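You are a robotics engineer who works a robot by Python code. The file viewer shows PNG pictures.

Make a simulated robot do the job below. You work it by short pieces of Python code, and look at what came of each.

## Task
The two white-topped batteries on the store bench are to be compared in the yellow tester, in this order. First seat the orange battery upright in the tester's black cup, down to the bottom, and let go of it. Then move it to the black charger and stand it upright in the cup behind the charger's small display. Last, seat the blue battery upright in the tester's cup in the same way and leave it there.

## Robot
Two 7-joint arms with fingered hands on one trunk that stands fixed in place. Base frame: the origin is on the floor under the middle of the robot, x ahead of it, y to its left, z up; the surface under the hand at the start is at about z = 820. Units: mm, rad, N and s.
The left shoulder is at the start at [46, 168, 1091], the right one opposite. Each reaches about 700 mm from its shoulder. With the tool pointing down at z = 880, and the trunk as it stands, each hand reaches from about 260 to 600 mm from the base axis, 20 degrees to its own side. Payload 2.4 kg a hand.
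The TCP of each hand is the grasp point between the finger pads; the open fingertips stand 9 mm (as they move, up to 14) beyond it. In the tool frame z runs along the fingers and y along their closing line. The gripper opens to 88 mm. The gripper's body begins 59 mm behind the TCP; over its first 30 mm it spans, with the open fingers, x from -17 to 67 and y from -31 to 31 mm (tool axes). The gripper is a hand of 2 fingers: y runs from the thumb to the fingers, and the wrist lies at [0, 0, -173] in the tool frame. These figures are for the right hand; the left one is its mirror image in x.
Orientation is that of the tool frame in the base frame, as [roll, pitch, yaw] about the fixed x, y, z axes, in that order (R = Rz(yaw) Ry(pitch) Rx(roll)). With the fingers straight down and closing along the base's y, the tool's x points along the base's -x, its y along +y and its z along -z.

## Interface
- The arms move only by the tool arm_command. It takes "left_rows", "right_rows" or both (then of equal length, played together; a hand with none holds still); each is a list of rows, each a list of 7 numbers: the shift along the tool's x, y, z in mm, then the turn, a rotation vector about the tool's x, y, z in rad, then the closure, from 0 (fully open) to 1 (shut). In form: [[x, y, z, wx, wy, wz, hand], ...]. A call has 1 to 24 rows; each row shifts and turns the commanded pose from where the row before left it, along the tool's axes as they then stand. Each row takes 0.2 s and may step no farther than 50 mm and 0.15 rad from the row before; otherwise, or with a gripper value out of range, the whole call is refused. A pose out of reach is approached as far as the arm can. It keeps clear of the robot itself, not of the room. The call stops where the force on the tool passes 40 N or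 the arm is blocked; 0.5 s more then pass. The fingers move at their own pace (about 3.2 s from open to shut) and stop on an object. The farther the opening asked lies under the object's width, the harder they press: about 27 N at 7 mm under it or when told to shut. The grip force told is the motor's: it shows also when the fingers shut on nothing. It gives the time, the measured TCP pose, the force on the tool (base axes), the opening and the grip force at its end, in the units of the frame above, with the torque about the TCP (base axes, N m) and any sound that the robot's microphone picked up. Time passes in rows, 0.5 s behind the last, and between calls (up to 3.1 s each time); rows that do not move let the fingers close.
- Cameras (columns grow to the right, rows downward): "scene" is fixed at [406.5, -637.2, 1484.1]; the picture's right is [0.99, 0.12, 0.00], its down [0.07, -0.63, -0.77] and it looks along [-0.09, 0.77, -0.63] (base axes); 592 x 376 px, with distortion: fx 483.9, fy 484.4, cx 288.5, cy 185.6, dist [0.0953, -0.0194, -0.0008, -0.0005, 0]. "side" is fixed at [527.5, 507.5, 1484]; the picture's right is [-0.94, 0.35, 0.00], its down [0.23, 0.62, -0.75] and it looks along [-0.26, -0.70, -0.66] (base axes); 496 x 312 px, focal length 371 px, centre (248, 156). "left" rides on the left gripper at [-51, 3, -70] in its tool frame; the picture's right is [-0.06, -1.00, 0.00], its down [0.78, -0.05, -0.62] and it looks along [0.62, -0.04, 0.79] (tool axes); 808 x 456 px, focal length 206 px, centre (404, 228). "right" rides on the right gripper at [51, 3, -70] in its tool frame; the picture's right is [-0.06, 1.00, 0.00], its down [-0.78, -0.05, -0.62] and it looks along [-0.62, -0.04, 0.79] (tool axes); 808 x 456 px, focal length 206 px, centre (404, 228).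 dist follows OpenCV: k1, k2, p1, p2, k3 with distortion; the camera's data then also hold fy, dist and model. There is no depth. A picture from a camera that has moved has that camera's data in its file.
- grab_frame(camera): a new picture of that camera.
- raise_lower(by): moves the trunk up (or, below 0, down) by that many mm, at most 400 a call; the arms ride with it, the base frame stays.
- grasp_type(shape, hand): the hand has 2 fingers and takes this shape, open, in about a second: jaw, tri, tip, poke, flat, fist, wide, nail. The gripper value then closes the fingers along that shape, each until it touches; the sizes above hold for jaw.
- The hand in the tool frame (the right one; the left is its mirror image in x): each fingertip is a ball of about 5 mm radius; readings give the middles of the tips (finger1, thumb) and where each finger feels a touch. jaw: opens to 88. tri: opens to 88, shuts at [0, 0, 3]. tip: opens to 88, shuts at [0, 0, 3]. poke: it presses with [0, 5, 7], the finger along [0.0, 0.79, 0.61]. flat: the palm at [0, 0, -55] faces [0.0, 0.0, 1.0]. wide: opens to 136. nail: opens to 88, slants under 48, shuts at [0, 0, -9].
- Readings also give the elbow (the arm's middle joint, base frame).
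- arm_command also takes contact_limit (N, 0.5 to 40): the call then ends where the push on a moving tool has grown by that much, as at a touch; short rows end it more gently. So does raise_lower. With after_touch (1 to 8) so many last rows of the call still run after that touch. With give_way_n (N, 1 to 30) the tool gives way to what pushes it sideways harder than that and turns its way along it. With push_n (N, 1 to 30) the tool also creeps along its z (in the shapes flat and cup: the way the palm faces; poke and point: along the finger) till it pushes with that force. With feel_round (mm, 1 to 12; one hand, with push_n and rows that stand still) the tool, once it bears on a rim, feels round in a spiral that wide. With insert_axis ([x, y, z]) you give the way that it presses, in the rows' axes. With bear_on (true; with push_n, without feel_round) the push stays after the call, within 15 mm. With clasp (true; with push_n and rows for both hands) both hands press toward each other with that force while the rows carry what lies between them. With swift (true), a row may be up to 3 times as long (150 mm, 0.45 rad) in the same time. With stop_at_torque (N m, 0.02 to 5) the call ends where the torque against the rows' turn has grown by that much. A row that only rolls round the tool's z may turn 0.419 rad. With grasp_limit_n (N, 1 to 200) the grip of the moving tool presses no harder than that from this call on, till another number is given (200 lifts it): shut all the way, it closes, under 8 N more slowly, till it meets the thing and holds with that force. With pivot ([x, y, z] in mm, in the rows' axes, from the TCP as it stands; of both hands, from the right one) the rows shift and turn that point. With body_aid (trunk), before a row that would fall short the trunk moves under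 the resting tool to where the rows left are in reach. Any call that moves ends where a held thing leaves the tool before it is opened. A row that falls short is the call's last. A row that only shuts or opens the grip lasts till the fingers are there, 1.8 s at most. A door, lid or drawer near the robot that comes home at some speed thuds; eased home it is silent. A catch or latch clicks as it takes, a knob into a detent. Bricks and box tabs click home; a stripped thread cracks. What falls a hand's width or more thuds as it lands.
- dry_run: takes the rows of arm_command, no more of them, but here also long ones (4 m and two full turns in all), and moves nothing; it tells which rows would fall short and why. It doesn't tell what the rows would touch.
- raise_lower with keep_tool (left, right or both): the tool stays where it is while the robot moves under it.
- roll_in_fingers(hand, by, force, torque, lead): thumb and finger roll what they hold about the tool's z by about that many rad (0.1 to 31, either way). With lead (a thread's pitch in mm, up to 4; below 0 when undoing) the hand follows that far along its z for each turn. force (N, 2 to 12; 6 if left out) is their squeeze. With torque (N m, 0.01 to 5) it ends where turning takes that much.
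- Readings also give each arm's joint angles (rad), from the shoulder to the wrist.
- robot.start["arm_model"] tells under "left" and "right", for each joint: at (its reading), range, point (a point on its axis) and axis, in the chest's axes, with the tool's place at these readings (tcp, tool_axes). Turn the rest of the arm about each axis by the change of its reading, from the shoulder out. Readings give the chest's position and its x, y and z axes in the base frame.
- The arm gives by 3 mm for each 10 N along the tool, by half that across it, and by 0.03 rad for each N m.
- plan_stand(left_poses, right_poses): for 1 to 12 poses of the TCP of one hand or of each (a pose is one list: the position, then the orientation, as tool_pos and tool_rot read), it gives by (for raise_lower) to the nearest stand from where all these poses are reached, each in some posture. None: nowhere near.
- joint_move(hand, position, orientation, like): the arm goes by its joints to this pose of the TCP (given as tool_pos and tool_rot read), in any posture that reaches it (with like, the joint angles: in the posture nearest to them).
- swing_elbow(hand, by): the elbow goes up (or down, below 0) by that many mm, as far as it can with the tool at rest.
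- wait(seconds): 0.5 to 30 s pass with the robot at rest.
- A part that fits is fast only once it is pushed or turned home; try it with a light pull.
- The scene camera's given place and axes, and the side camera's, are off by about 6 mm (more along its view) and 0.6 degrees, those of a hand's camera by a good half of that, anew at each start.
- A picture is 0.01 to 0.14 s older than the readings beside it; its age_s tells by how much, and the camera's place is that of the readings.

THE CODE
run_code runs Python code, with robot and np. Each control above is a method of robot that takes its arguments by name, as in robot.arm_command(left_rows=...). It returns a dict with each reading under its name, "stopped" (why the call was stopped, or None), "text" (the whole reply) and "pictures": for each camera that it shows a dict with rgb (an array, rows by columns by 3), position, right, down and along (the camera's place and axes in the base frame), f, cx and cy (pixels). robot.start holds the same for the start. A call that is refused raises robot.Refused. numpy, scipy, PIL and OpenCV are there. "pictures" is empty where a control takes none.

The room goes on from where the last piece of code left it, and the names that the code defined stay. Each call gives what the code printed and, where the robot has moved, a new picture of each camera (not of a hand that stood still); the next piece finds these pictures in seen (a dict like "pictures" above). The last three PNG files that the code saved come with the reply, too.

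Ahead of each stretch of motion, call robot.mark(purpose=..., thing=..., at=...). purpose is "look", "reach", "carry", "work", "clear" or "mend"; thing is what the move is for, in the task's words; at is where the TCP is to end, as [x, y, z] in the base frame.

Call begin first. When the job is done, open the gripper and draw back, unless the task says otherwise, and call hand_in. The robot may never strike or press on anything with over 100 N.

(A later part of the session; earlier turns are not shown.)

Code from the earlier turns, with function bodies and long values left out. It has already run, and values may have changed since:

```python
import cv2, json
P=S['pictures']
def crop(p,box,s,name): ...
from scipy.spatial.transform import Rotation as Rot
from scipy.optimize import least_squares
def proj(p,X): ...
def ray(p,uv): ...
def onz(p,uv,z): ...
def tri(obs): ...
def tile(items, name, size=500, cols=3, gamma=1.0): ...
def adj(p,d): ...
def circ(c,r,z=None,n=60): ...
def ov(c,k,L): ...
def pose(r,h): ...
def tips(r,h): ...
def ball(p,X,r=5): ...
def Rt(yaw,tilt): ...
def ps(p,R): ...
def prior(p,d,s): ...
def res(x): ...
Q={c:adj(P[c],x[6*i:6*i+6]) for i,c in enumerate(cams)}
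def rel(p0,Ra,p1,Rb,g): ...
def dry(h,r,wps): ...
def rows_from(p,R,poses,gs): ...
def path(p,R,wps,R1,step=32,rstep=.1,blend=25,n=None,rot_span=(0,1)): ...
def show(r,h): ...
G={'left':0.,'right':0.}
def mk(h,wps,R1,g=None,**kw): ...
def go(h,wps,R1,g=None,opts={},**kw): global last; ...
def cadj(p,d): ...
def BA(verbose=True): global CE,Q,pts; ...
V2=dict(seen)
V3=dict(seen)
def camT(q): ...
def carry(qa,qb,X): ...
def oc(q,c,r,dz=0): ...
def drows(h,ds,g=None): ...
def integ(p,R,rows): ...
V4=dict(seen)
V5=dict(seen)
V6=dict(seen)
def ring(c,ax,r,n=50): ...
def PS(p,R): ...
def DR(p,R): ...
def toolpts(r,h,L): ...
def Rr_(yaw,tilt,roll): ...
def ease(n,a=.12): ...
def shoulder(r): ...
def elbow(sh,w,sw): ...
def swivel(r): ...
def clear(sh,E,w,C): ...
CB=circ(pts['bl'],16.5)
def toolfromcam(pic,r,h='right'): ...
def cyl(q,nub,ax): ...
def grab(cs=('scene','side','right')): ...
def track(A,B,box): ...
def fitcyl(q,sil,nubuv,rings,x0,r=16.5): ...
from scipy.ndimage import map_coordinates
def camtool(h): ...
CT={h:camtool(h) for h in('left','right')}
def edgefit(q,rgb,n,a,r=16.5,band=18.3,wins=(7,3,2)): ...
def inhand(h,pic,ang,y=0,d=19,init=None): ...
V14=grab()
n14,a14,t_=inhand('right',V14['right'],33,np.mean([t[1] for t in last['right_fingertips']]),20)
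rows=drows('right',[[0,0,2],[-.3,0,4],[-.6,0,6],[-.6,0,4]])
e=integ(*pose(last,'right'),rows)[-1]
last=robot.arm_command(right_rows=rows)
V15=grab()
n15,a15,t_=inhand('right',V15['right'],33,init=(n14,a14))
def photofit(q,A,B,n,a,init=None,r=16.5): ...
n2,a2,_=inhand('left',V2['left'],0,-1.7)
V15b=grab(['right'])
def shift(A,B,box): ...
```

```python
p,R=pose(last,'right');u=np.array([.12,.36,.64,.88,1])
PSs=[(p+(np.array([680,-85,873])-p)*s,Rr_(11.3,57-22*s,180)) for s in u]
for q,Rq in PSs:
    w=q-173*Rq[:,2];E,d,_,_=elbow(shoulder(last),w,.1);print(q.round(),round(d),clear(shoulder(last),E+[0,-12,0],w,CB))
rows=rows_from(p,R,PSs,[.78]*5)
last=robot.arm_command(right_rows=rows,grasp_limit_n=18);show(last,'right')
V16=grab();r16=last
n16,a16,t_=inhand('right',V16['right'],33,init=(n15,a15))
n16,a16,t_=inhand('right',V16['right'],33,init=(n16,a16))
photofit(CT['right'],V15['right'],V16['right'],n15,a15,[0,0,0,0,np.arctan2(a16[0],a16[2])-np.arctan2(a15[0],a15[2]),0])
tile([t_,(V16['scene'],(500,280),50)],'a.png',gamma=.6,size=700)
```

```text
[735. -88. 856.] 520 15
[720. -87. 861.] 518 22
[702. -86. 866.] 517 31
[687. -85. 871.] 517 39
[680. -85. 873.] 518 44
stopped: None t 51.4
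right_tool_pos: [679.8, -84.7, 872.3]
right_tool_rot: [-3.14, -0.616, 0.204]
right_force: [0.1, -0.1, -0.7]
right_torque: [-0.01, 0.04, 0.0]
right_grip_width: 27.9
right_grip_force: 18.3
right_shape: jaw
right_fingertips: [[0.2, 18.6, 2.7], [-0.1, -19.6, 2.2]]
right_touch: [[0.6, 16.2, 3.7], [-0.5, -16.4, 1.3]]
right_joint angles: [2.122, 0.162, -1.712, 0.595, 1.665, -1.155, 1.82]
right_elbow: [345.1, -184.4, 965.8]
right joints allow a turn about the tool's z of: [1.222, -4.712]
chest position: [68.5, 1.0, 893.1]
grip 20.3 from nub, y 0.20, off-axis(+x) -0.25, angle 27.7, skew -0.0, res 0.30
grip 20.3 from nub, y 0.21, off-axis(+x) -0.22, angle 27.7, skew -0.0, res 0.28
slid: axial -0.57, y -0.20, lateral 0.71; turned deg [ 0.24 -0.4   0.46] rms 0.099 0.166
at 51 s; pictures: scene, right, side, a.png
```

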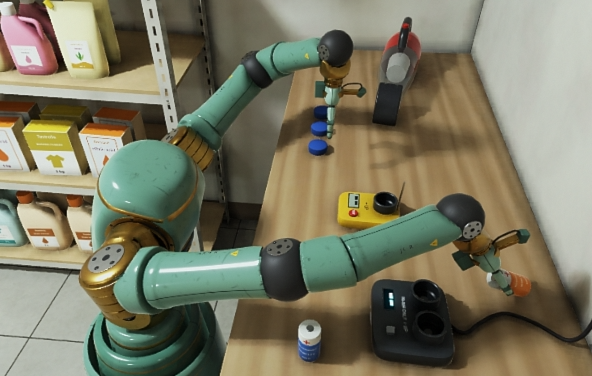

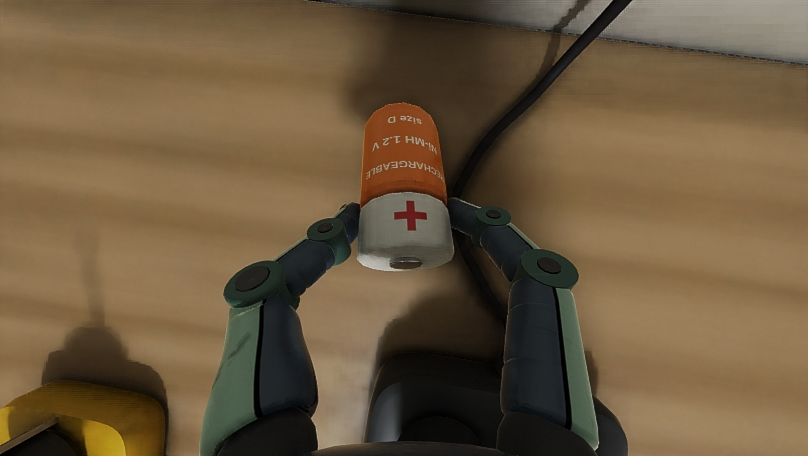

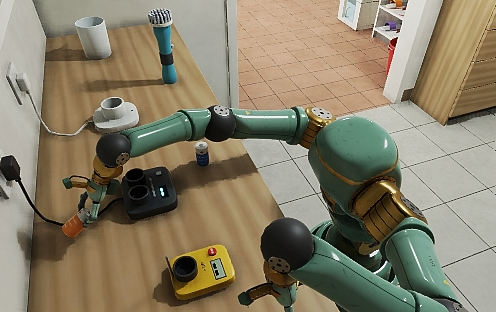

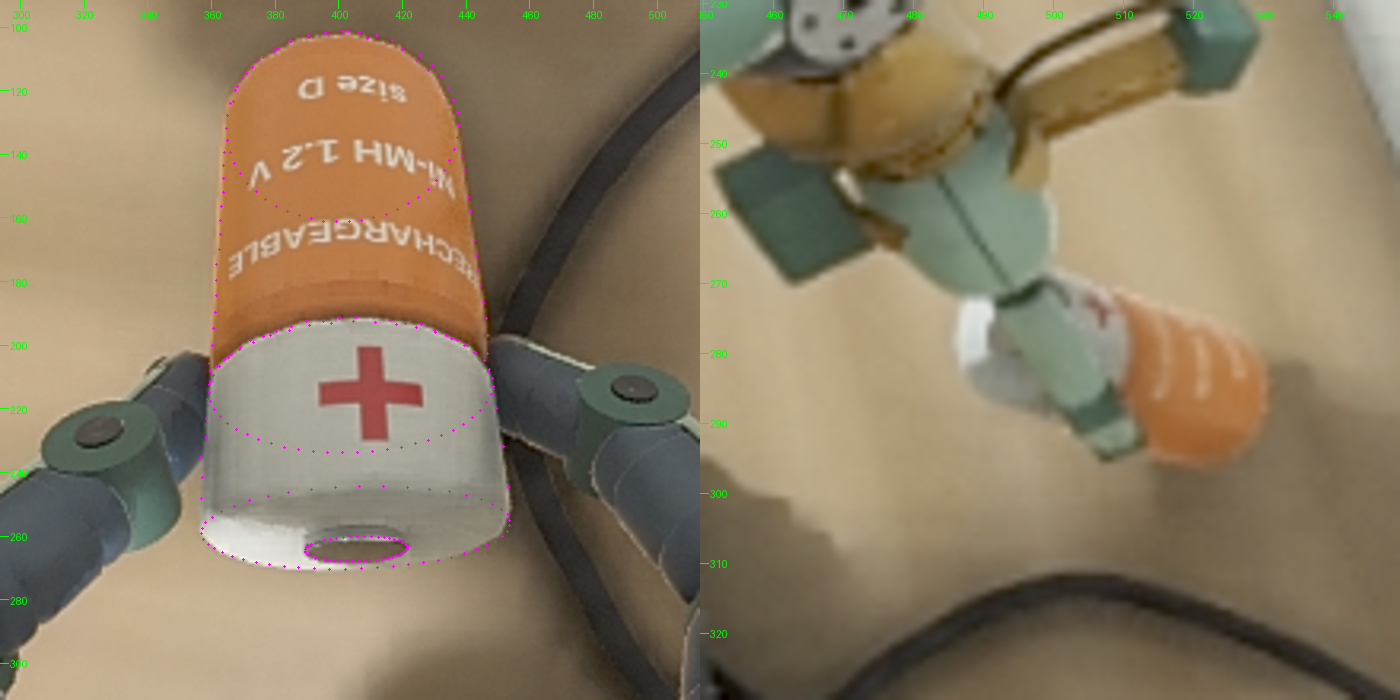

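```python
def shiftb(A,B,box):
    def f(p):
        a=np.log(np.asarray(p['rgb']).astype(np.float32)+8);a=a[...,1]
        return cv2.GaussianBlur(a,(0,0),.7)-cv2.GaussianBlur(a,(0,0),3)
    x0,y0,x1,y1=box;W=np.array([[1,0,x0],[0,1,y0]],np.float32)
    try: cc,W=cv2.findTransformECC(f(A)[y0:y1,x0:x1],f(B),W,cv2.MOTION_TRANSLATION,(3,100,1e-7),None,1)
    except Exception: return 'lost'
    return round(cc,2),(W[:,2]-[x0,y0]).round(2).tolist()
LB={'size':(384,113,425,128),'LE':(366,164,386,182),'RE':(420,162,441,181),'plus':(389,197,428,234)}
def slid(A,B): print({k:shiftb(A,B,b) for k,b in LB.items()})
slid(V15['right'],V16['right'])
p,R=pose(last,'right')
RC=Rt(-25,27.5)
bot_t=n16+a16*59.5
c1=np.array([559.8,-120.8,869.2])
tg=c1+[0,0,12]-RC@bot_t;print(tg,RC@a16)
N=21;u=ease(N,.1)
Bz=lambda s:(1-s)**3*p+3*s*(1-s)**2*(p+[-25,-5,75])+3*s*s*(1-s)*(tg+[25,8,25])+s**3*tg
PSs=[(Bz(s2),Rr_(11.6-36.6*s,35.3-7.8*s,180*(1-s))) for s,s2 in zip(u,ease(N,.25))]
for q,Rq in PSs[::2]:
    w=q-173*Rq[:,2];E,d,_,_=elbow(shoulder(last),w,-.2)
    B=q+ring(bot_t,a16,16.5)@Rq.T;Hd=q+np.array([[67,0,-59],[-42,0,-62]])@Rq.T
    print(q.round(),round(d),clear(shoulder(last),E,w,CB),B[B[:,2].argmin()].round(),Hd[:,2].round())
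rows=rows_from(p,R,PSs,[.78]*N);print(max(np.linalg.norm(w[3:6]) for w in rows))
print(robot.dry_run(right_rows=rows+[rel(tg,RC,tg-[0,0,36],RC,.78)])['text'])
```

```text
{'size': (0.98, [-0.09, -0.28]), 'LE': (0.97, [-0.25, -0.22]), 'RE': (0.9, [-0.16, -0.1]), 'plus': (1.0, [-0.45, -0.0])}
[ 558.48741193 -120.38926254  922.76650527] [-0.00271307  0.00041908 -0.99999623]
[679. -85. 874.] 517 37 [708. -79. 839.] [960. 900.]
[675. -86. 884.] 517 44 [702. -77. 848.] [968. 912.]
[666. -88. 901.] 516 51 [690. -79. 864.] [980. 935.]
[650. -92. 919.] 509 54 [670. -82. 879.] [988. 958.]
[633. -97. 930.] 500 56 [649. -88. 889.] [989. 977.]
[ 615. -103.  936.] 489 57 [625. -95. 893.] [984. 991.]
[ 597. -108.  938.] 477 57 [ 602. -104.  893.] [ 975. 1000.]
[ 580. -114.  935.] 464 57 [ 581. -114.  890.] [ 964. 1003.]
[ 567. -118.  929.] 454 56 [ 565. -124.  885.] [ 953. 1001.]
[ 560. -120.  925.] 451 54 [ 555. -132.  882.] [946. 999.]
[ 558. -120.  923.] 451 53 [ 576. -124.  881.] [944. 997.]
0.13991234222236384
every row is in reach
right fingertips at the last pose, as now bent (base frame): [[567.0, -104.0, 884.0], [551.0, -137.0, 885.0]]
at 51 s; pictures: scene, side
```

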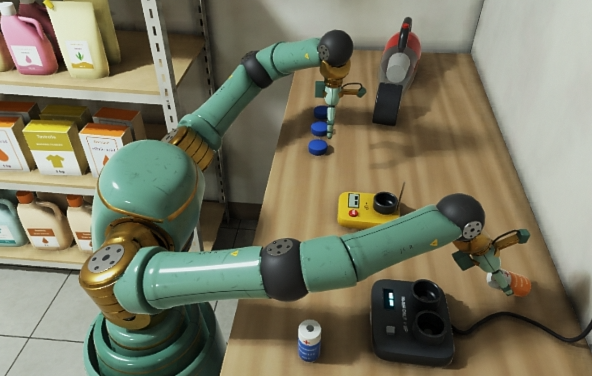

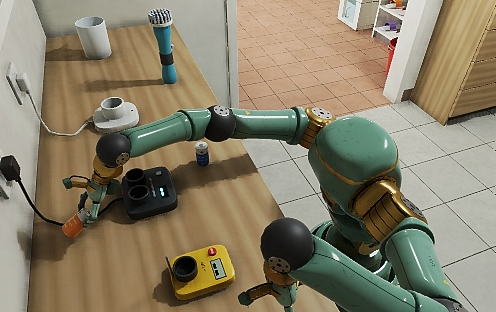

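```python
robot.mark(purpose='mend',thing='orange battery',at=[558,-120,923])
last=robot.arm_command(right_rows=rows);show(last,'right')
V17=grab();r17=last
slid(V16['right'],V17['right'])
def camworld(h,p,R):
    o=dict(CT[h]);o['position']=p+R@CT[h]['position']
    for a in['right','down','along']:o[a]=R@CT[h][a]
    return o
p,R=pose(last,'right');q17=camworld('right',p,R)
bot=p+R@bot_t;print(bot,R@a16,toolfromcam(V17['right'],r17))
tile([(V17['right'],(402,125),75,[oc(q17,c1,22.3),oc(q17,c1,18.7),oc(q17,c1,5.7,-20.5),oc(q17,bot,16.5)]),(V17['scene'],(428,288),30,[oc(Q['scene'],bot,16.5),oc(Q['scene'],c1,22.3)]),(V17['side'],(138,186),25,[oc(Q['side'],bot,16.5),oc(Q['side'],c1,22.3)])],'a.png',gamma=.5,size=640)
```

```text
stopped: None t 56.2
right_tool_pos: [557.3, -118.5, 922.2]
right_tool_rot: [-3.135, 0.476, 2.706]
right_force: [0.0, 1.1, -1.2]
right_torque: [-0.02, -0.05, 0.04]
right_grip_width: 27.8
right_grip_force: 17.8
right_shape: jaw
right_fingertips: [[0.2, 18.6, 2.7], [-0.1, -19.6, 2.2]]
right_touch: [[0.1, 16.0, 2.8], [0.3, -16.0, 2.1]]
right_joint angles: [2.436, 0.412, -1.848, 1.292, 1.648, -1.564, -0.326]
right_elbow: [297.2, -252.2, 1029.7]
right joints allow a turn about the tool's z of: [3.316, -2.618]
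chest position: [68.2, 0.8, 893.0]
{'size': (0.88, [-0.05, -2.69]), 'LE': (0.95, [-0.53, 0.4]), 'RE': (0.96, [0.21, 0.32]), 'plus': (0.98, [-0.07, 3.0])}
[ 558.35928667 -119.06442296  880.62807087] [-0.0087827  -0.00319934 -0.99995631] [ 556.70891247 -118.99557702  923.57008868]
at 56 s; pictures: scene, right, side, a.png
```

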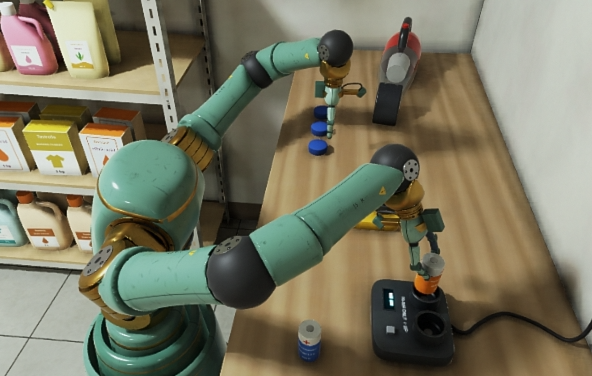

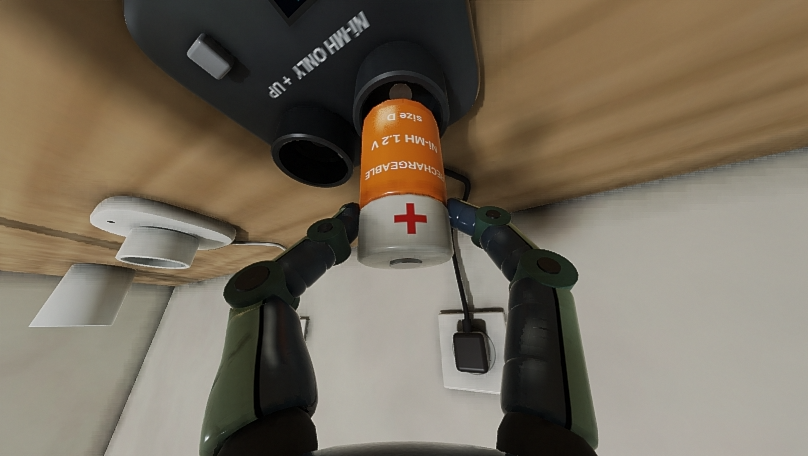

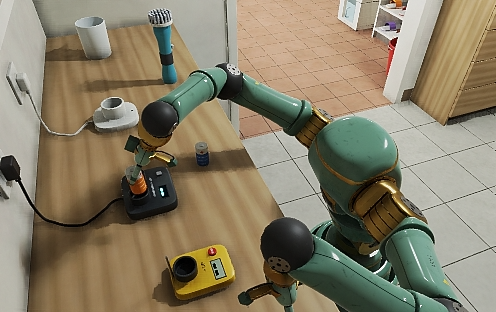

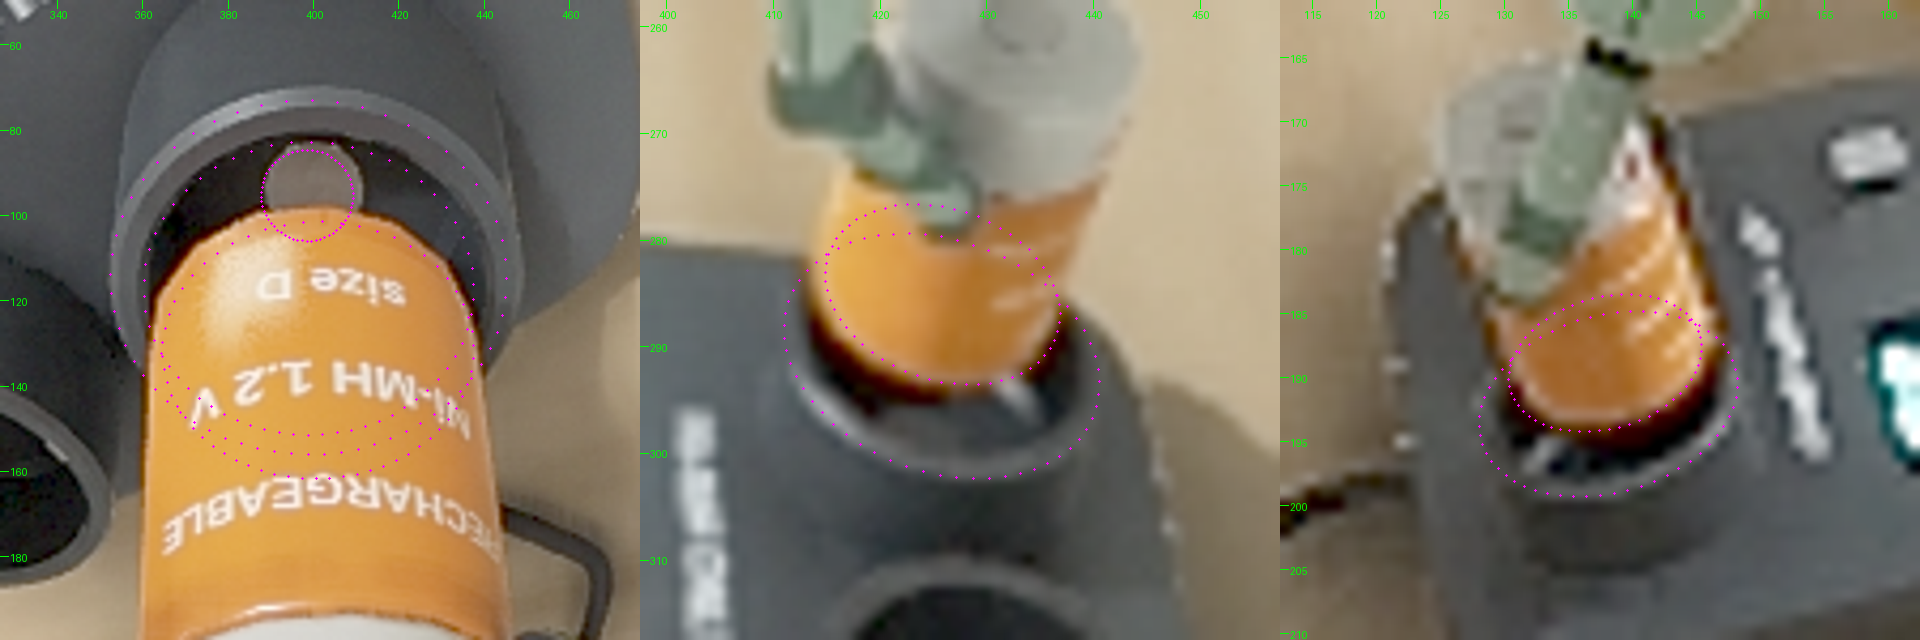

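```python
a0=Rot.from_euler('y',2.6,degrees=True).apply(a16)
n17,a17,t_=inhand('right',V17['right'],30,init=(np.array([0,0,2.7])-a0*20.6,a0))
bot=p+R@(n17+a17*59.5);aw=R@a17;print('foot',bot.round(1),aw.round(3))
print('disc',onz(q17,np.array([399.8,93.8])+.5,848.8).round(1))
def fitrim(q,uvs,z):
    X=np.array([onz(q,np.array(uv)+.5,z) for uv in uvs])
    s=least_squares(lambda x:np.linalg.norm(X[:,:2]-x[:2],axis=1)-x[2],[*X[:,:2].mean(0),20]);return s.x.round(1),s.fun.round(1)
print(fitrim(q17,[(400,70),(352.3,113),(449,112),(367,83),(435,83),(358,135),(441,136)],868.5))
tile([t_,(V17['right'],(402,115),60,cyl(CT['right'],n17,a17))],'a.png',gamma=.5,size=800)
```

```text
grip 20.6 from nub, y 0.04, off-axis(+x) 0.40, angle 30.7, skew -0.4, res 0.27
foot [ 555.7 -118.3  881. ] [-0.06   0.014 -0.998]
disc [ 559.1 -119.7  848.8]
(array([ 560.4, -120.3,   23.3]), array([ 0.1, -0.1,  0.2, -0.2,  0.1,  0.2, -0.2]))
at 56 s; pictures: a.png
```

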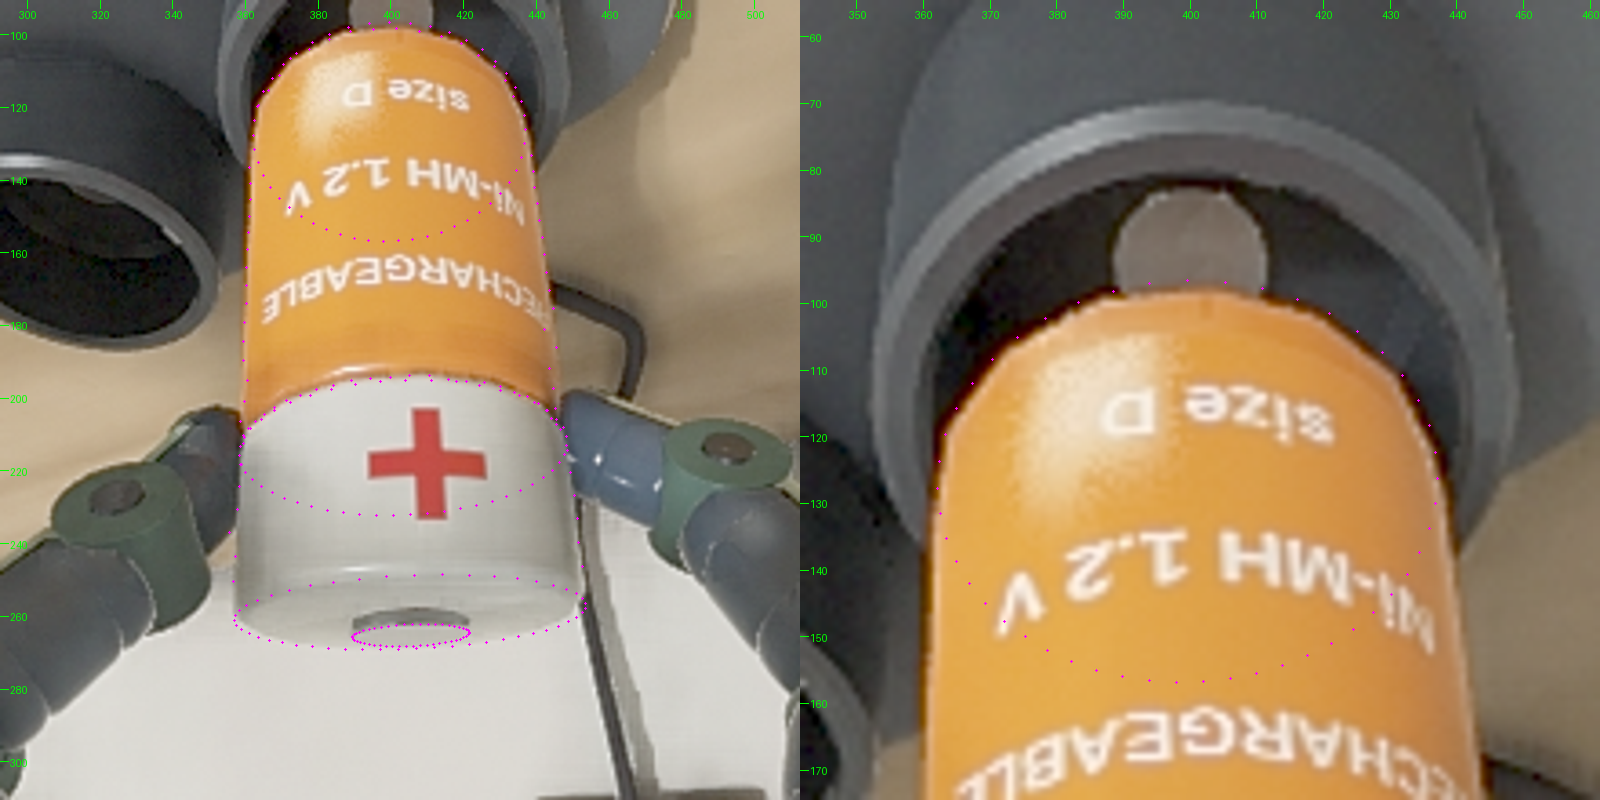

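```python
rv=np.cross(aw,[0,0,-1])*.92;R1=Rot.from_rotvec(rv).as_matrix()@R
ft=n17+a17*59.5
p1=np.array([559.6,-119.9,876.])-R1@ft;print(p1-p)
Rh=Rot.from_rotvec(rv*.6).as_matrix()@R
PSs=[(p+(p1-p)*[.6,.6,.4],Rh),(p1,R1)]+[(p1-[0,0,d],R1) for d in np.cumsum([5,5,5,4,3,2,2,2,2,1.5])]
rows=rows_from(p,R,PSs,[.78]*len(PSs));print(integ(p,R,rows)[-1])
robot.mark(purpose='carry',thing='orange battery',at=[559,-119,890])
last=robot.arm_command(right_rows=rows,contact_limit=4.5);show(last,'right')
V18=grab();r18=last
slid(V17['right'],V18['right'])
p,R=pose(last,'right');print(p+R@ft,R@a17)
```

```text
[ 1.58965476 -1.08391943 -4.95325274]
[ 558.88965476 -119.58391943  885.74674726]
stopped: stopped in row 12 (right hand): the force on the tool changed by as much as was asked; the commanded pose now lies on the row's line, as far along as the tool got t 59.1
right_tool_pos: [558.6, -120.1, 891.7]
right_tool_rot: [3.132, 0.538, 2.701]
right_force: [-0.6, 1.1, 0.9]
right_torque: [0.04, -0.03, 0.0]
right_grip_width: 27.9
right_grip_force: 18.1
right_shape: jaw
right_fingertips: [[0.2, 18.6, 2.7], [-0.1, -19.6, 2.2]]
right_touch: [[0.3, 15.8, 4.0], [-0.5, -15.7, 1.5]]
right_joint angles: [2.398, 0.468, -1.873, 1.44, 1.548, -1.482, -0.215]
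right_elbow: [301.7, -264.6, 1020.5]
right joints allow a turn about the tool's z of: [3.142, -2.793]
chest position: [68.0, 0.9, 893.0]
stopped in row 12 (right hand): the force on the tool changed by as much as was asked; the commanded pose now lies on the row's line, as far along as the tool got
{'size': 'lost', 'LE': (0.92, [0.52, 0.28]), 'RE': (0.96, [0.78, 0.3]), 'plus': (1.0, [0.84, 1.01])}
[ 559.60394882 -120.45103201  850.45963724] [ 0.00227043  0.00019827 -0.9999974 ]
at 59 s; pictures: scene, right, side
```

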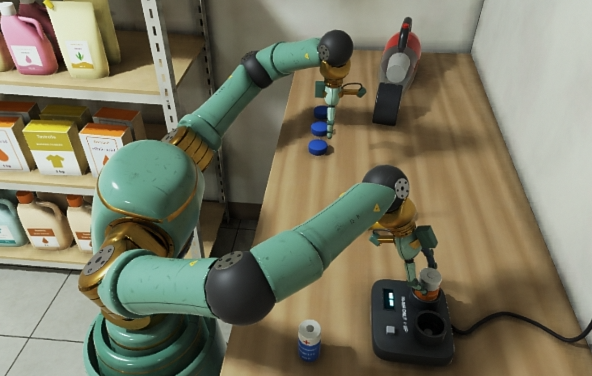

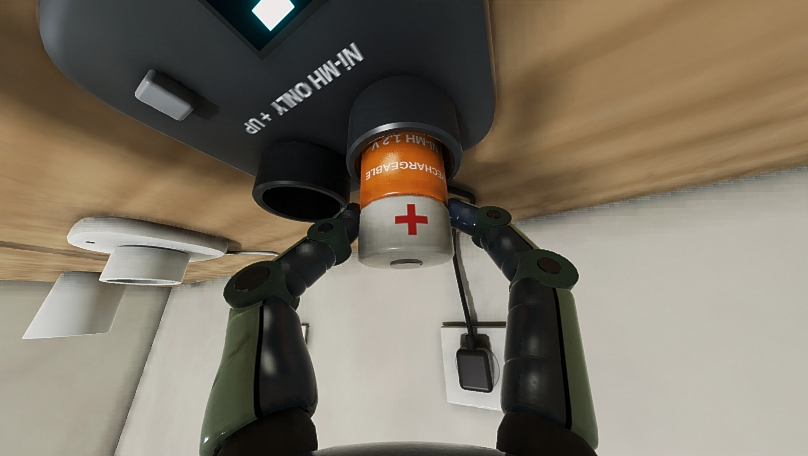

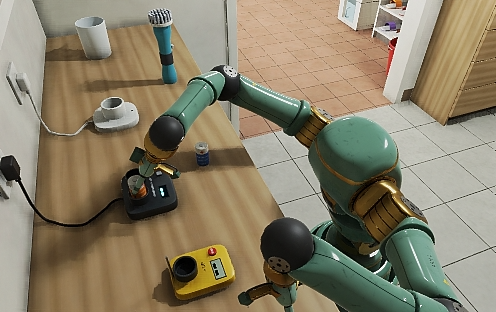

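```python
bl=np.array([385.5,-218.6,880.9]);tc=np.array([504.0,99.4,865.])
for t in [6,10,13]:
    RB=Rt(0,t);RT=Rt(28,t)
    print(t,dry('right',last,[(p+[-12,5,55],R),(bl+[-5,0,70],RB),(bl+[0,0,-17],RB),(bl+[0,0,45],RB),([450,-20,935],Rt(18,t)),(tc+[0,0,72],RT),(tc+[0,0,20],RT),(tc+[-10,-6,80],RT),([430,-60,990],Rt(15,t+8))]))
```

```text
6 right hand would fall short: row 6 (row 6: the arm is stretched; short by 10.0 mm and 0.017 rad; another posture of the arm reaches the last pose; with body_aid the robot looks for a place from which the rows are in reach)
right fingertips at the last pose, as now bent (base frame): [[428.0, -42.0, 987.0], [437.0, -78.0, 988.0]]
10 every row is in reach
right fingertips at the last pose, as now bent (base frame): [[428.0, -42.0, 987.0], [437.0, -78.0, 988.0]]
13 every row is in reach
right fingertips at the last pose, as now bent (base frame): [[428.0, -42.0, 987.0], [437.0, -78.0, 988.0]]
at 59 s; pictures: scene, side
```

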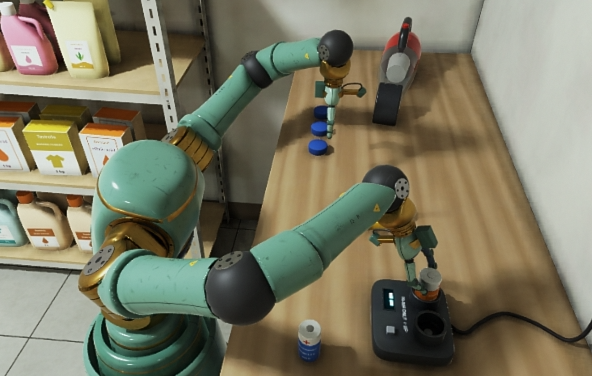

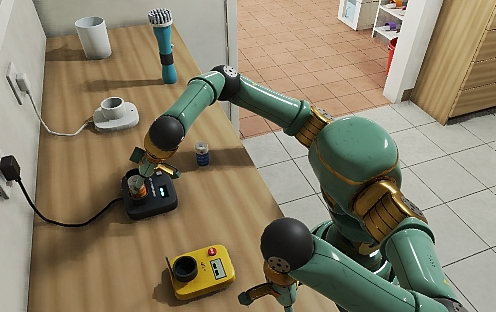

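```python
robot.mark(purpose='clear',thing='orange battery',at=[545,-114,945])
last=robot.arm_command(right_rows=[[0,0,0,0,0,0,.36]]);G['right']=.36;show(last,'right')
assert last['right_grip_width']>50 and min(abs(t[1]) for t in last['right_fingertips'])>28
RB=Rt(0,12);p,R=pose(last,'right')
robot.mark(purpose='reach',thing='blue battery',at=[385,-219,864])
r=go('right',[p+[-14,6,58],[385,-218.6,945],[385,-218.6,903]],RB,blend=28,step=32,rot_span=(.12,.9))
V19=grab();r19=last
p,R=pose(last,'right');q19=camworld('right',p,R)
nw,aw,m,E=edgefit(q19,V19['right']['rgb'],bl,[0,0,-1]);print(nw,aw,m,toolfromcam(V19['right'],r19))
tile([(V19['right'],proj(q19,bl-[0,0,20])[0],65,cyl(q19,nw,aw)),(V19['scene'],(428,285),35),(V19['side'],(138,184),25)],'a.png',gamma=.55,size=640)
```

```text
stopped: None t 60.8
right_tool_pos: [558.6, -119.8, 890.5]
right_tool_rot: [3.131, 0.539, 2.702]
right_force: [-0.8, 0.3, 0.0]
right_mean force: [-0.27, 0.27, 0.14]
right_torque: [0.04, 0.03, 0.01]
right_grip_width: 55.0
right_grip_force: 0.0
right_shape: jaw
right_fingertips: [[-1.1, 32.6, 3.1], [0.3, -34.2, 3.8]]
right_joint angles: [2.395, 0.464, -1.873, 1.431, 1.546, -1.482, -0.218]
right_elbow: [302.6, -263.6, 1017.1]
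right joints allow a turn about the tool's z of: [3.142, -2.618]
chest position: [68.1, 0.8, 893.0]
stopped: None t 63.6
right_tool_pos: [385.3, -219.6, 903.1]
right_tool_rot: [-3.136, 0.206, 3.135]
right_force: [-0.8, 0.0, 0.1]
right_torque: [0.0, 0.0, 0.01]
right_grip_width: 55.0
right_grip_force: 0.1
right_shape: jaw
right_fingertips: [[-1.1, 32.6, 3.1], [0.3, -34.2, 3.8]]
right_joint angles: [2.557, 1.107, -1.714, 2.014, 1.916, -1.765, -0.639]
right_elbow: [194.7, -398.1, 982.6]
right joints allow a turn about the tool's z of: [3.665, -2.269]
chest position: [67.1, 0.1, 893.9]
[ 386.53952271 -218.13118595  882.33314921] [-0.00642026 -0.00276837 -0.99997556] 0.2588730972627402 [ 384.81252152 -219.11484754  903.02936183]
at 64 s; pictures: scene, right, side, a.png
```

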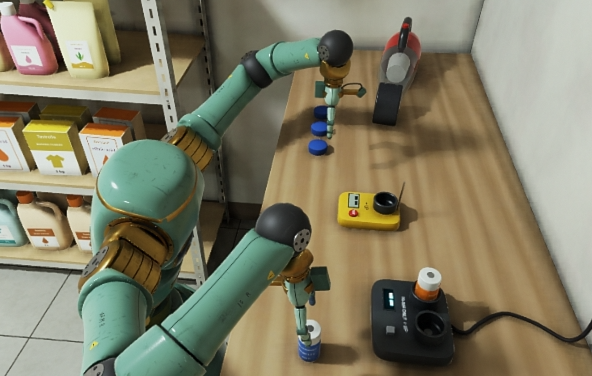

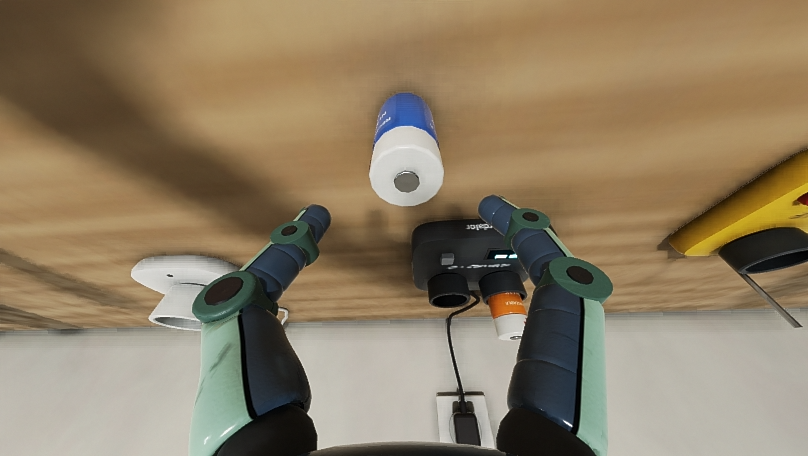

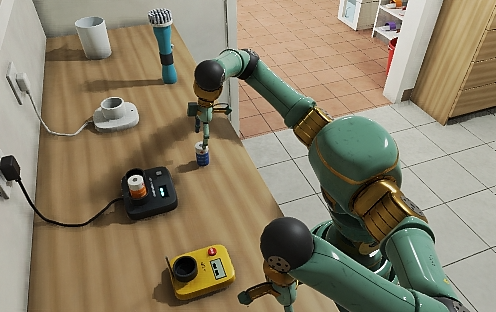

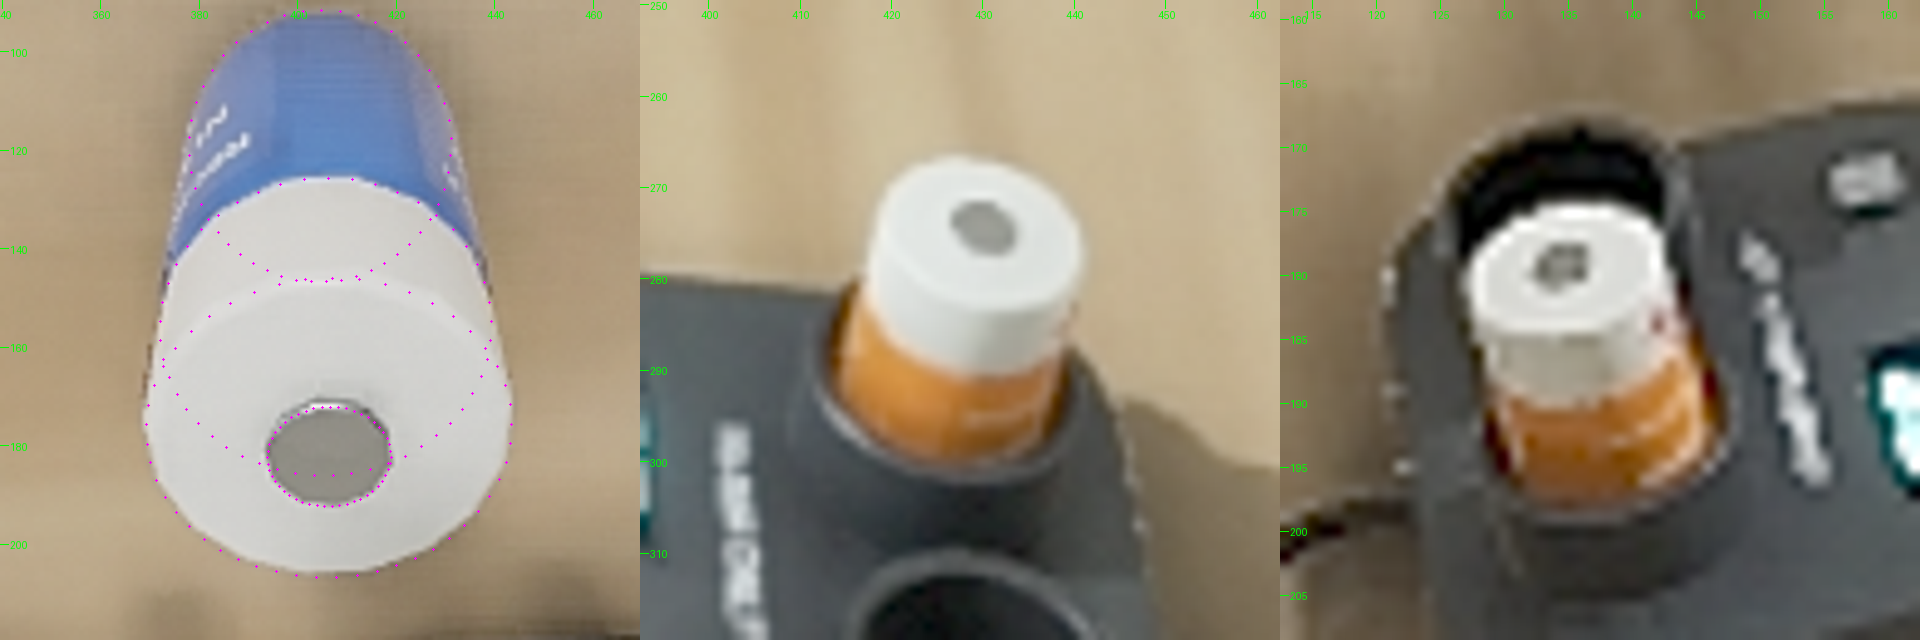

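```python
tg=nw+aw*20.5-2.7*R[:,2]+[.4,0,0];print(tg)
assert 860<tg[2]<868
r=go('right',[tg],R,n=4)
V20=grab(['right']);r20=last
n20,a20,t0_=inhand('right',V20['right'],12,0,20.5)
c=np.array([0,0,2.7]);o=n20+a20*((c-n20)@a20)-c;lat=np.cross([0,1,0],a20)
corr=o-.4*lat;print('corr',corr)
assert np.linalg.norm(corr)<3
if np.linalg.norm(corr)<.6: corr*=0
rows=[list(map(float,corr*f))+[0,0,0,g_] for f,g_ in zip([.5,.5,0,0,0,0,0,0],[.42,.47,.52,.57,.62,.67,.72,.78])]
last=robot.arm_command(right_rows=rows,grasp_limit_n=17);G['right']=.78;show(last,'right')
V21=grab();r21=last
n21,a21,t_=inhand('right',V21['right'],12,np.mean([t[1] for t in last['right_fingertips']]),20.5)
tile([t0_,t_],'a.png',gamma=.6,size=700)
```

```text
[ 386.25575312 -218.16919688  864.47652265]
stopped: None t 64.7
right_tool_pos: [387.5, -216.2, 864.9]
right_tool_rot: [-3.136, 0.206, 3.135]
right_force: [0.4, 0.2, -0.2]
right_torque: [-0.01, -0.02, 0.0]
right_grip_width: 55.0
right_grip_force: 0.1
right_shape: jaw
right_fingertips: [[-1.1, 32.6, 3.1], [0.3, -34.2, 3.8]]
right_joint angles: [2.477, 1.145, -1.74, 2.101, 1.841, -1.684, -0.607]
right_elbow: [192.4, -402.4, 965.6]
right joints allow a turn about the tool's z of: [3.665, -2.269]
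chest position: [67.1, 0.1, 893.9]
grip 18.2 from nub, y -1.38, off-axis(+x) 0.96, angle 12.5, skew 0.1, res 0.46
corr [ 0.54840478 -1.38466255 -0.11765386]
stopped: None t 66.9
right_tool_pos: [386.2, -218.8, 863.9]
right_tool_rot: [-3.136, 0.206, 3.135]
right_force: [-0.7, 0.3, 0.4]
right_mean force: [-0.14, 0.13, -0.03]
right_torque: [0.01, -0.01, -0.02]
right_grip_width: 27.8
right_grip_force: 16.8
right_shape: jaw
right_fingertips: [[0.0, 18.1, 3.2], [-0.5, -19.3, 1.8]]
right_touch: [[0.0, 16.3, 2.9], [-0.1, -16.2, 1.8]]
right_joint angles: [2.478, 1.155, -1.74, 2.107, 1.84, -1.686, -0.611]
right_elbow: [190.8, -405.6, 966.7]
right joints allow a turn about the tool's z of: [3.665, -2.269]
chest position: [67.2, -0.0, 893.9]
grip 20.3 from nub, y 0.00, off-axis(+x) 0.23, angle 12.0, skew -0.7, res 0.37
at 67 s; pictures: scene, right, side, a.png
```

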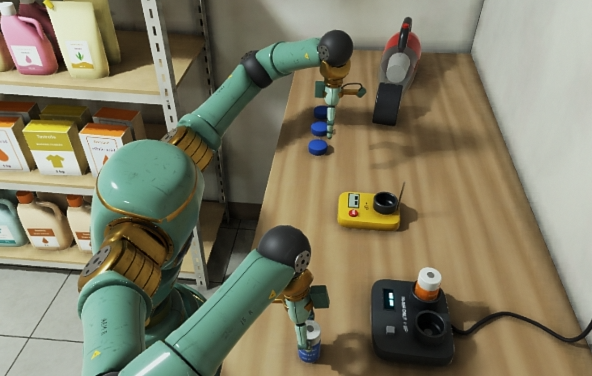

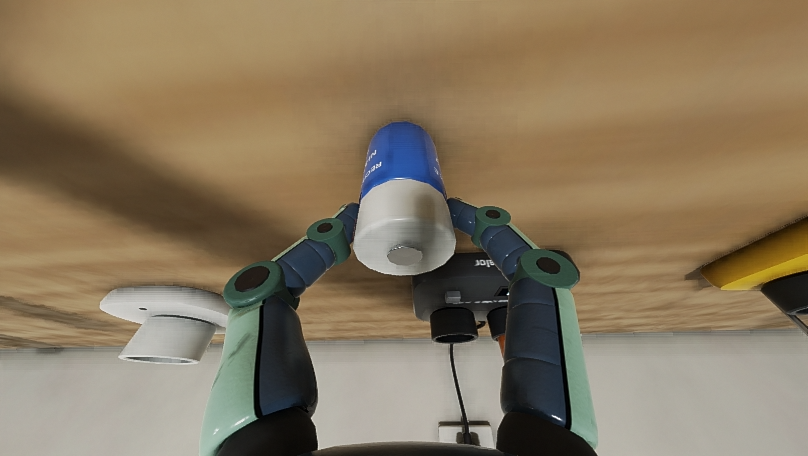

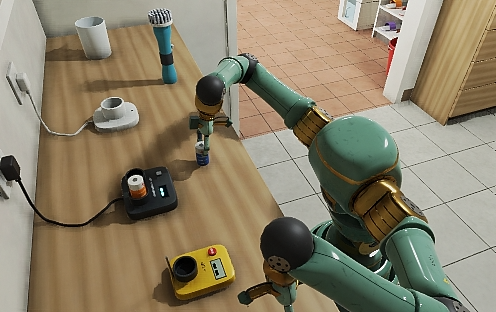

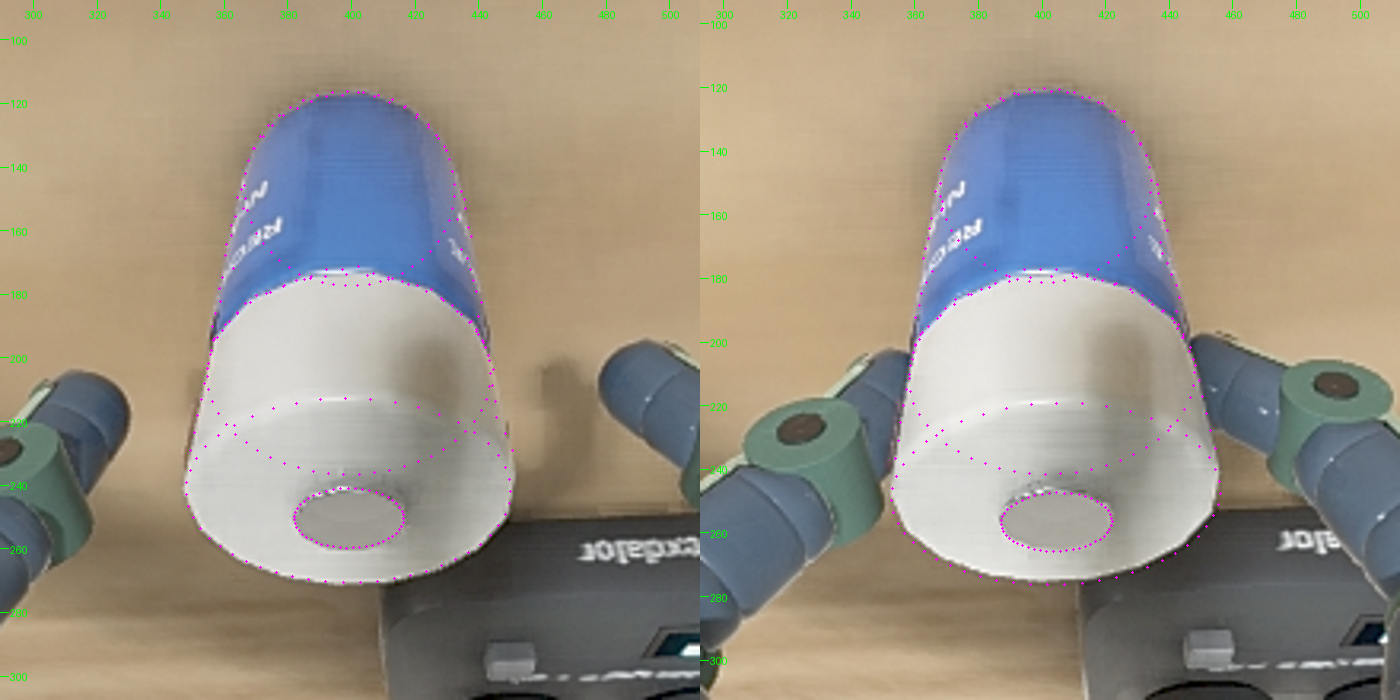

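```python
p,R=pose(last,'right');RT=Rot.from_euler('z',28,degrees=True).as_matrix()@R
ft=n21+a21*59.5;print(p+R@ft)
tg=tc+[0,0,12]-RT@ft;print(tg)
rows=mk('right',[p+[0,0,68],tg+[0,0,15],tg],RT,blend=45,step=28,rot_span=(.12,.95))
print(integ(p,R,rows).round())
robot.mark(purpose='carry',thing='blue battery',at=[504,99,888])
last=robot.arm_command(right_rows=rows);show(last,'right')
V22=grab();r22=last
p,R=pose(last,'right');q22=camworld('right',p,R)
n22,a22,t_=inhand('right',V22['right'],12,init=(n21,a21));ft=n22+a22*59.5;bot=p+R@ft;print(bot,R@a22)
tile([(V22['right'],(402,140),60,[oc(q22,tc,22.8),oc(q22,bot,16.5)]),(V22['scene'],(386,197),25,[oc(Q['scene'],bot,16.5),oc(Q['scene'],tc,22.3)]),(V22['side'],(186,260),25,[oc(Q['side'],bot,16.5),oc(Q['side'],tc,22.3)])],'a.png',gamma=.5,size=640)
```

```text
[ 386.35693351 -219.50548442  822.05184723]
[503.53023106  99.94922995 918.84815277]
[[ 386. -219.  867.]
 [ 386. -219.  875.]
 [ 386. -219.  888.]
 [ 387. -218.  907.]
 [ 391. -205.  926.]
 [ 400. -181.  932.]
 [ 409. -156.  932.]
 [ 419. -130.  932.]
 [ 428. -105.  933.]
 [ 437.  -80.  933.]
 [ 447.  -55.  933.]
 [ 456.  -30.  933.]
 [ 465.   -4.  933.]
 [ 474.   21.  933.]
 [ 484.   46.  934.]
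 [ 492.   69.  934.]
 [ 498.   86.  932.]
 [ 503.   98.  929.]
 [ 504.  100.  922.]
 [ 504.  100.  919.]]
stopped: None t 72.0
right_tool_pos: [501.8, 101.5, 922.4]
right_tool_rot: [-3.14, 0.206, -2.658]
right_force: [0.4, -0.1, -1.1]
right_torque: [-0.01, -0.03, -0.01]
right_grip_width: 27.8
right_grip_force: 16.9
right_shape: jaw
right_fingertips: [[0.0, 18.1, 3.2], [-0.5, -19.3, 1.8]]
right_touch: [[0.5, 16.0, 2.4], [-0.1, -15.5, 2.1]]
right_joint angles: [2.342, -0.145, -1.613, 0.784, 1.92, -1.656, -1.093]
right_elbow: [312.3, -102.8, 1014.3]
right joints allow a turn about the tool's z of: [4.189, -1.92]
chest position: [69.6, 1.1, 892.1]
grip 20.6 from nub, y -0.03, off-axis(+x) 0.44, angle 12.2, skew -0.8, res 0.26
[501.94475112 100.84868592 880.83315537] [ 0.0007886  -0.01740887 -0.99984814]
at 72 s; pictures: scene, right, side, a.png
```

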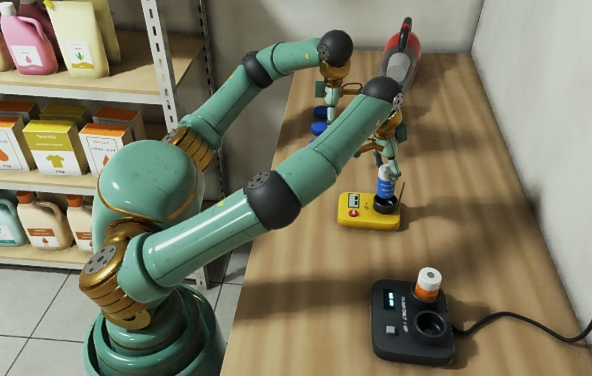

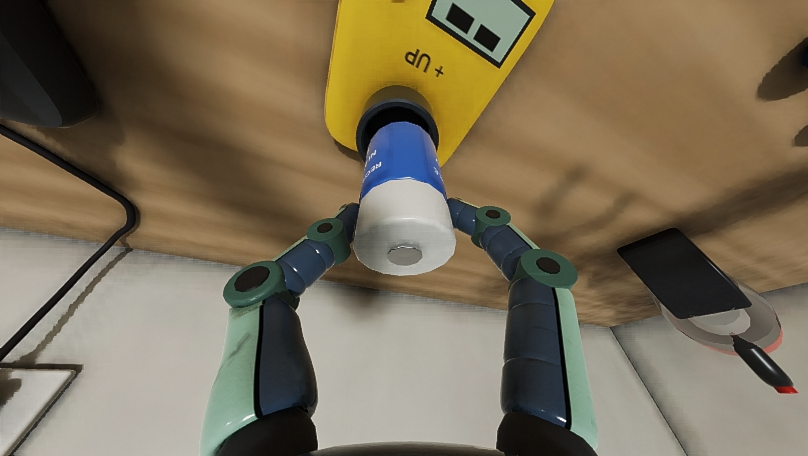

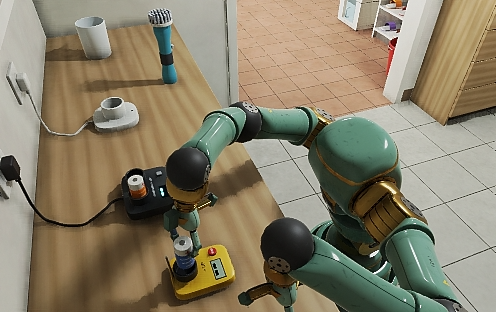

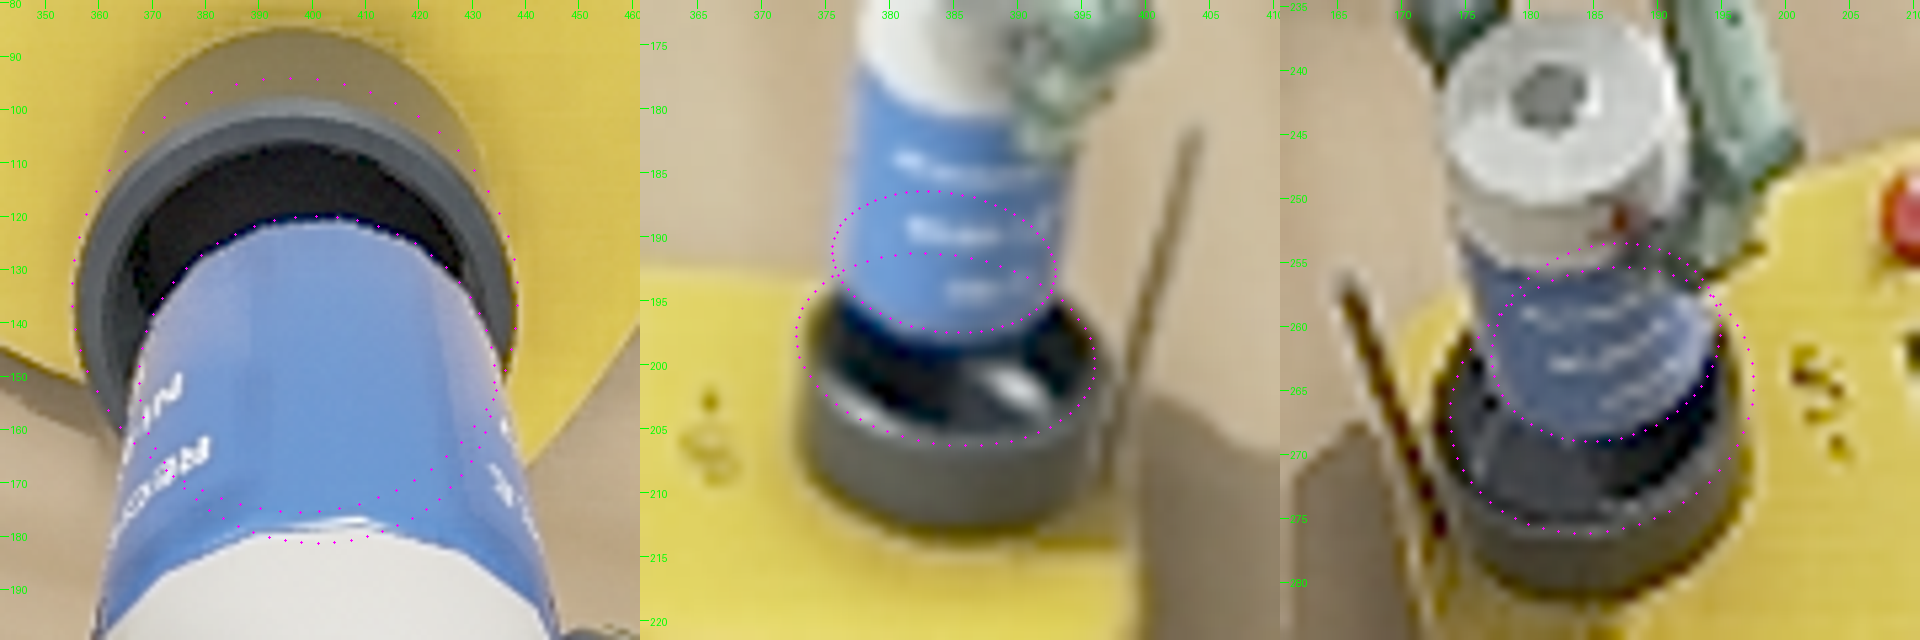

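```python
def rimfit(q,rgb,c,r,angs,win=4):
    img=cv2.GaussianBlur(np.sqrt(np.asarray(rgb).astype(np.float32)),(0,0),.6);c=np.array(c,float)
    for w in (win,2):
        d=np.c_[np.cos(angs),np.sin(angs),0*angs]
        uv=proj(q,c+r*d)-.5;N=proj(q,c+(r+.1)*d)-.5-uv;N/=np.linalg.norm(N,axis=1)[:,None]
        s=np.arange(-w,w+.01,.25);S_=uv[:,None]+s[None,:,None]*N[:,None]
        smp=lambda o:np.stack([map_coordinates(img[...,k],[S_[...,1]+o*N[:,1:2],S_[...,0]+o*N[:,0:1]],order=1) for k in range(3)],-1)
        E=uv+s[np.linalg.norm(smp(.7)-smp(-.7),axis=-1).argmax(1)][:,None]*N
        X=np.array([onz(q,e+.5,c[2]) for e in E])
        so=least_squares(lambda x:np.linalg.norm(X[:,:2]-x[:2],axis=1)-x[2],[c[0],c[1],r],loss='cauchy',f_scale=.4);c[:2]=so.x[:2];r=so.x[2]
    return c,r,E
angs=np.radians(208+np.linspace(-105,105,40))
for z in (864,865,866.5):
    c_,r_,E=rimfit(q22,V22['right']['rgb'],[505.7,100.4,z],22.9,angs);print(c_.round(1),round(r_,2))
print('charger',[ (lambda o:(o[0].round(1),round(o[1],2)))(rimfit(q17,V17['right']['rgb'],[560.3,-120.2,z],23.2,np.radians(155+np.linspace(-100,100,40)))) for z in (868.5,870)])
print('tester shift px',shift(P['scene'],V22['scene'],(335,205,400,234)),shift(P['side'],V22['side'],(170,280,230,304)),shift(P['scene'],V4['scene'],(335,215,400,234)),shift(P['scene'],V5['scene'],(335,215,400,234)),shift(P['side'],V6['side'],(170,280,230,304)))
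tile([(V22['right'],(398,130),55,[E])],'a.png',gamma=.5,size=700)
```

```text
[507.  100.8 864. ] 23.2
[506.8 100.8 865. ] 23.1
[506.  100.5 866.5] 22.78
charger [(array([ 560.5, -120.3,  868.5]), np.float64(23.5)), (array([ 559.5, -119.7,  870. ]), np.float64(23.1))]
tester shift px (0.799, array([0.53, 0.33])) (0.985, array([-0.72, -0.13])) (0.815, array([ 0.73, -0.15])) (0.813, array([1.08, 0.23])) (0.994, array([-0.75, -0.06]))
at 72 s; pictures: a.png
```

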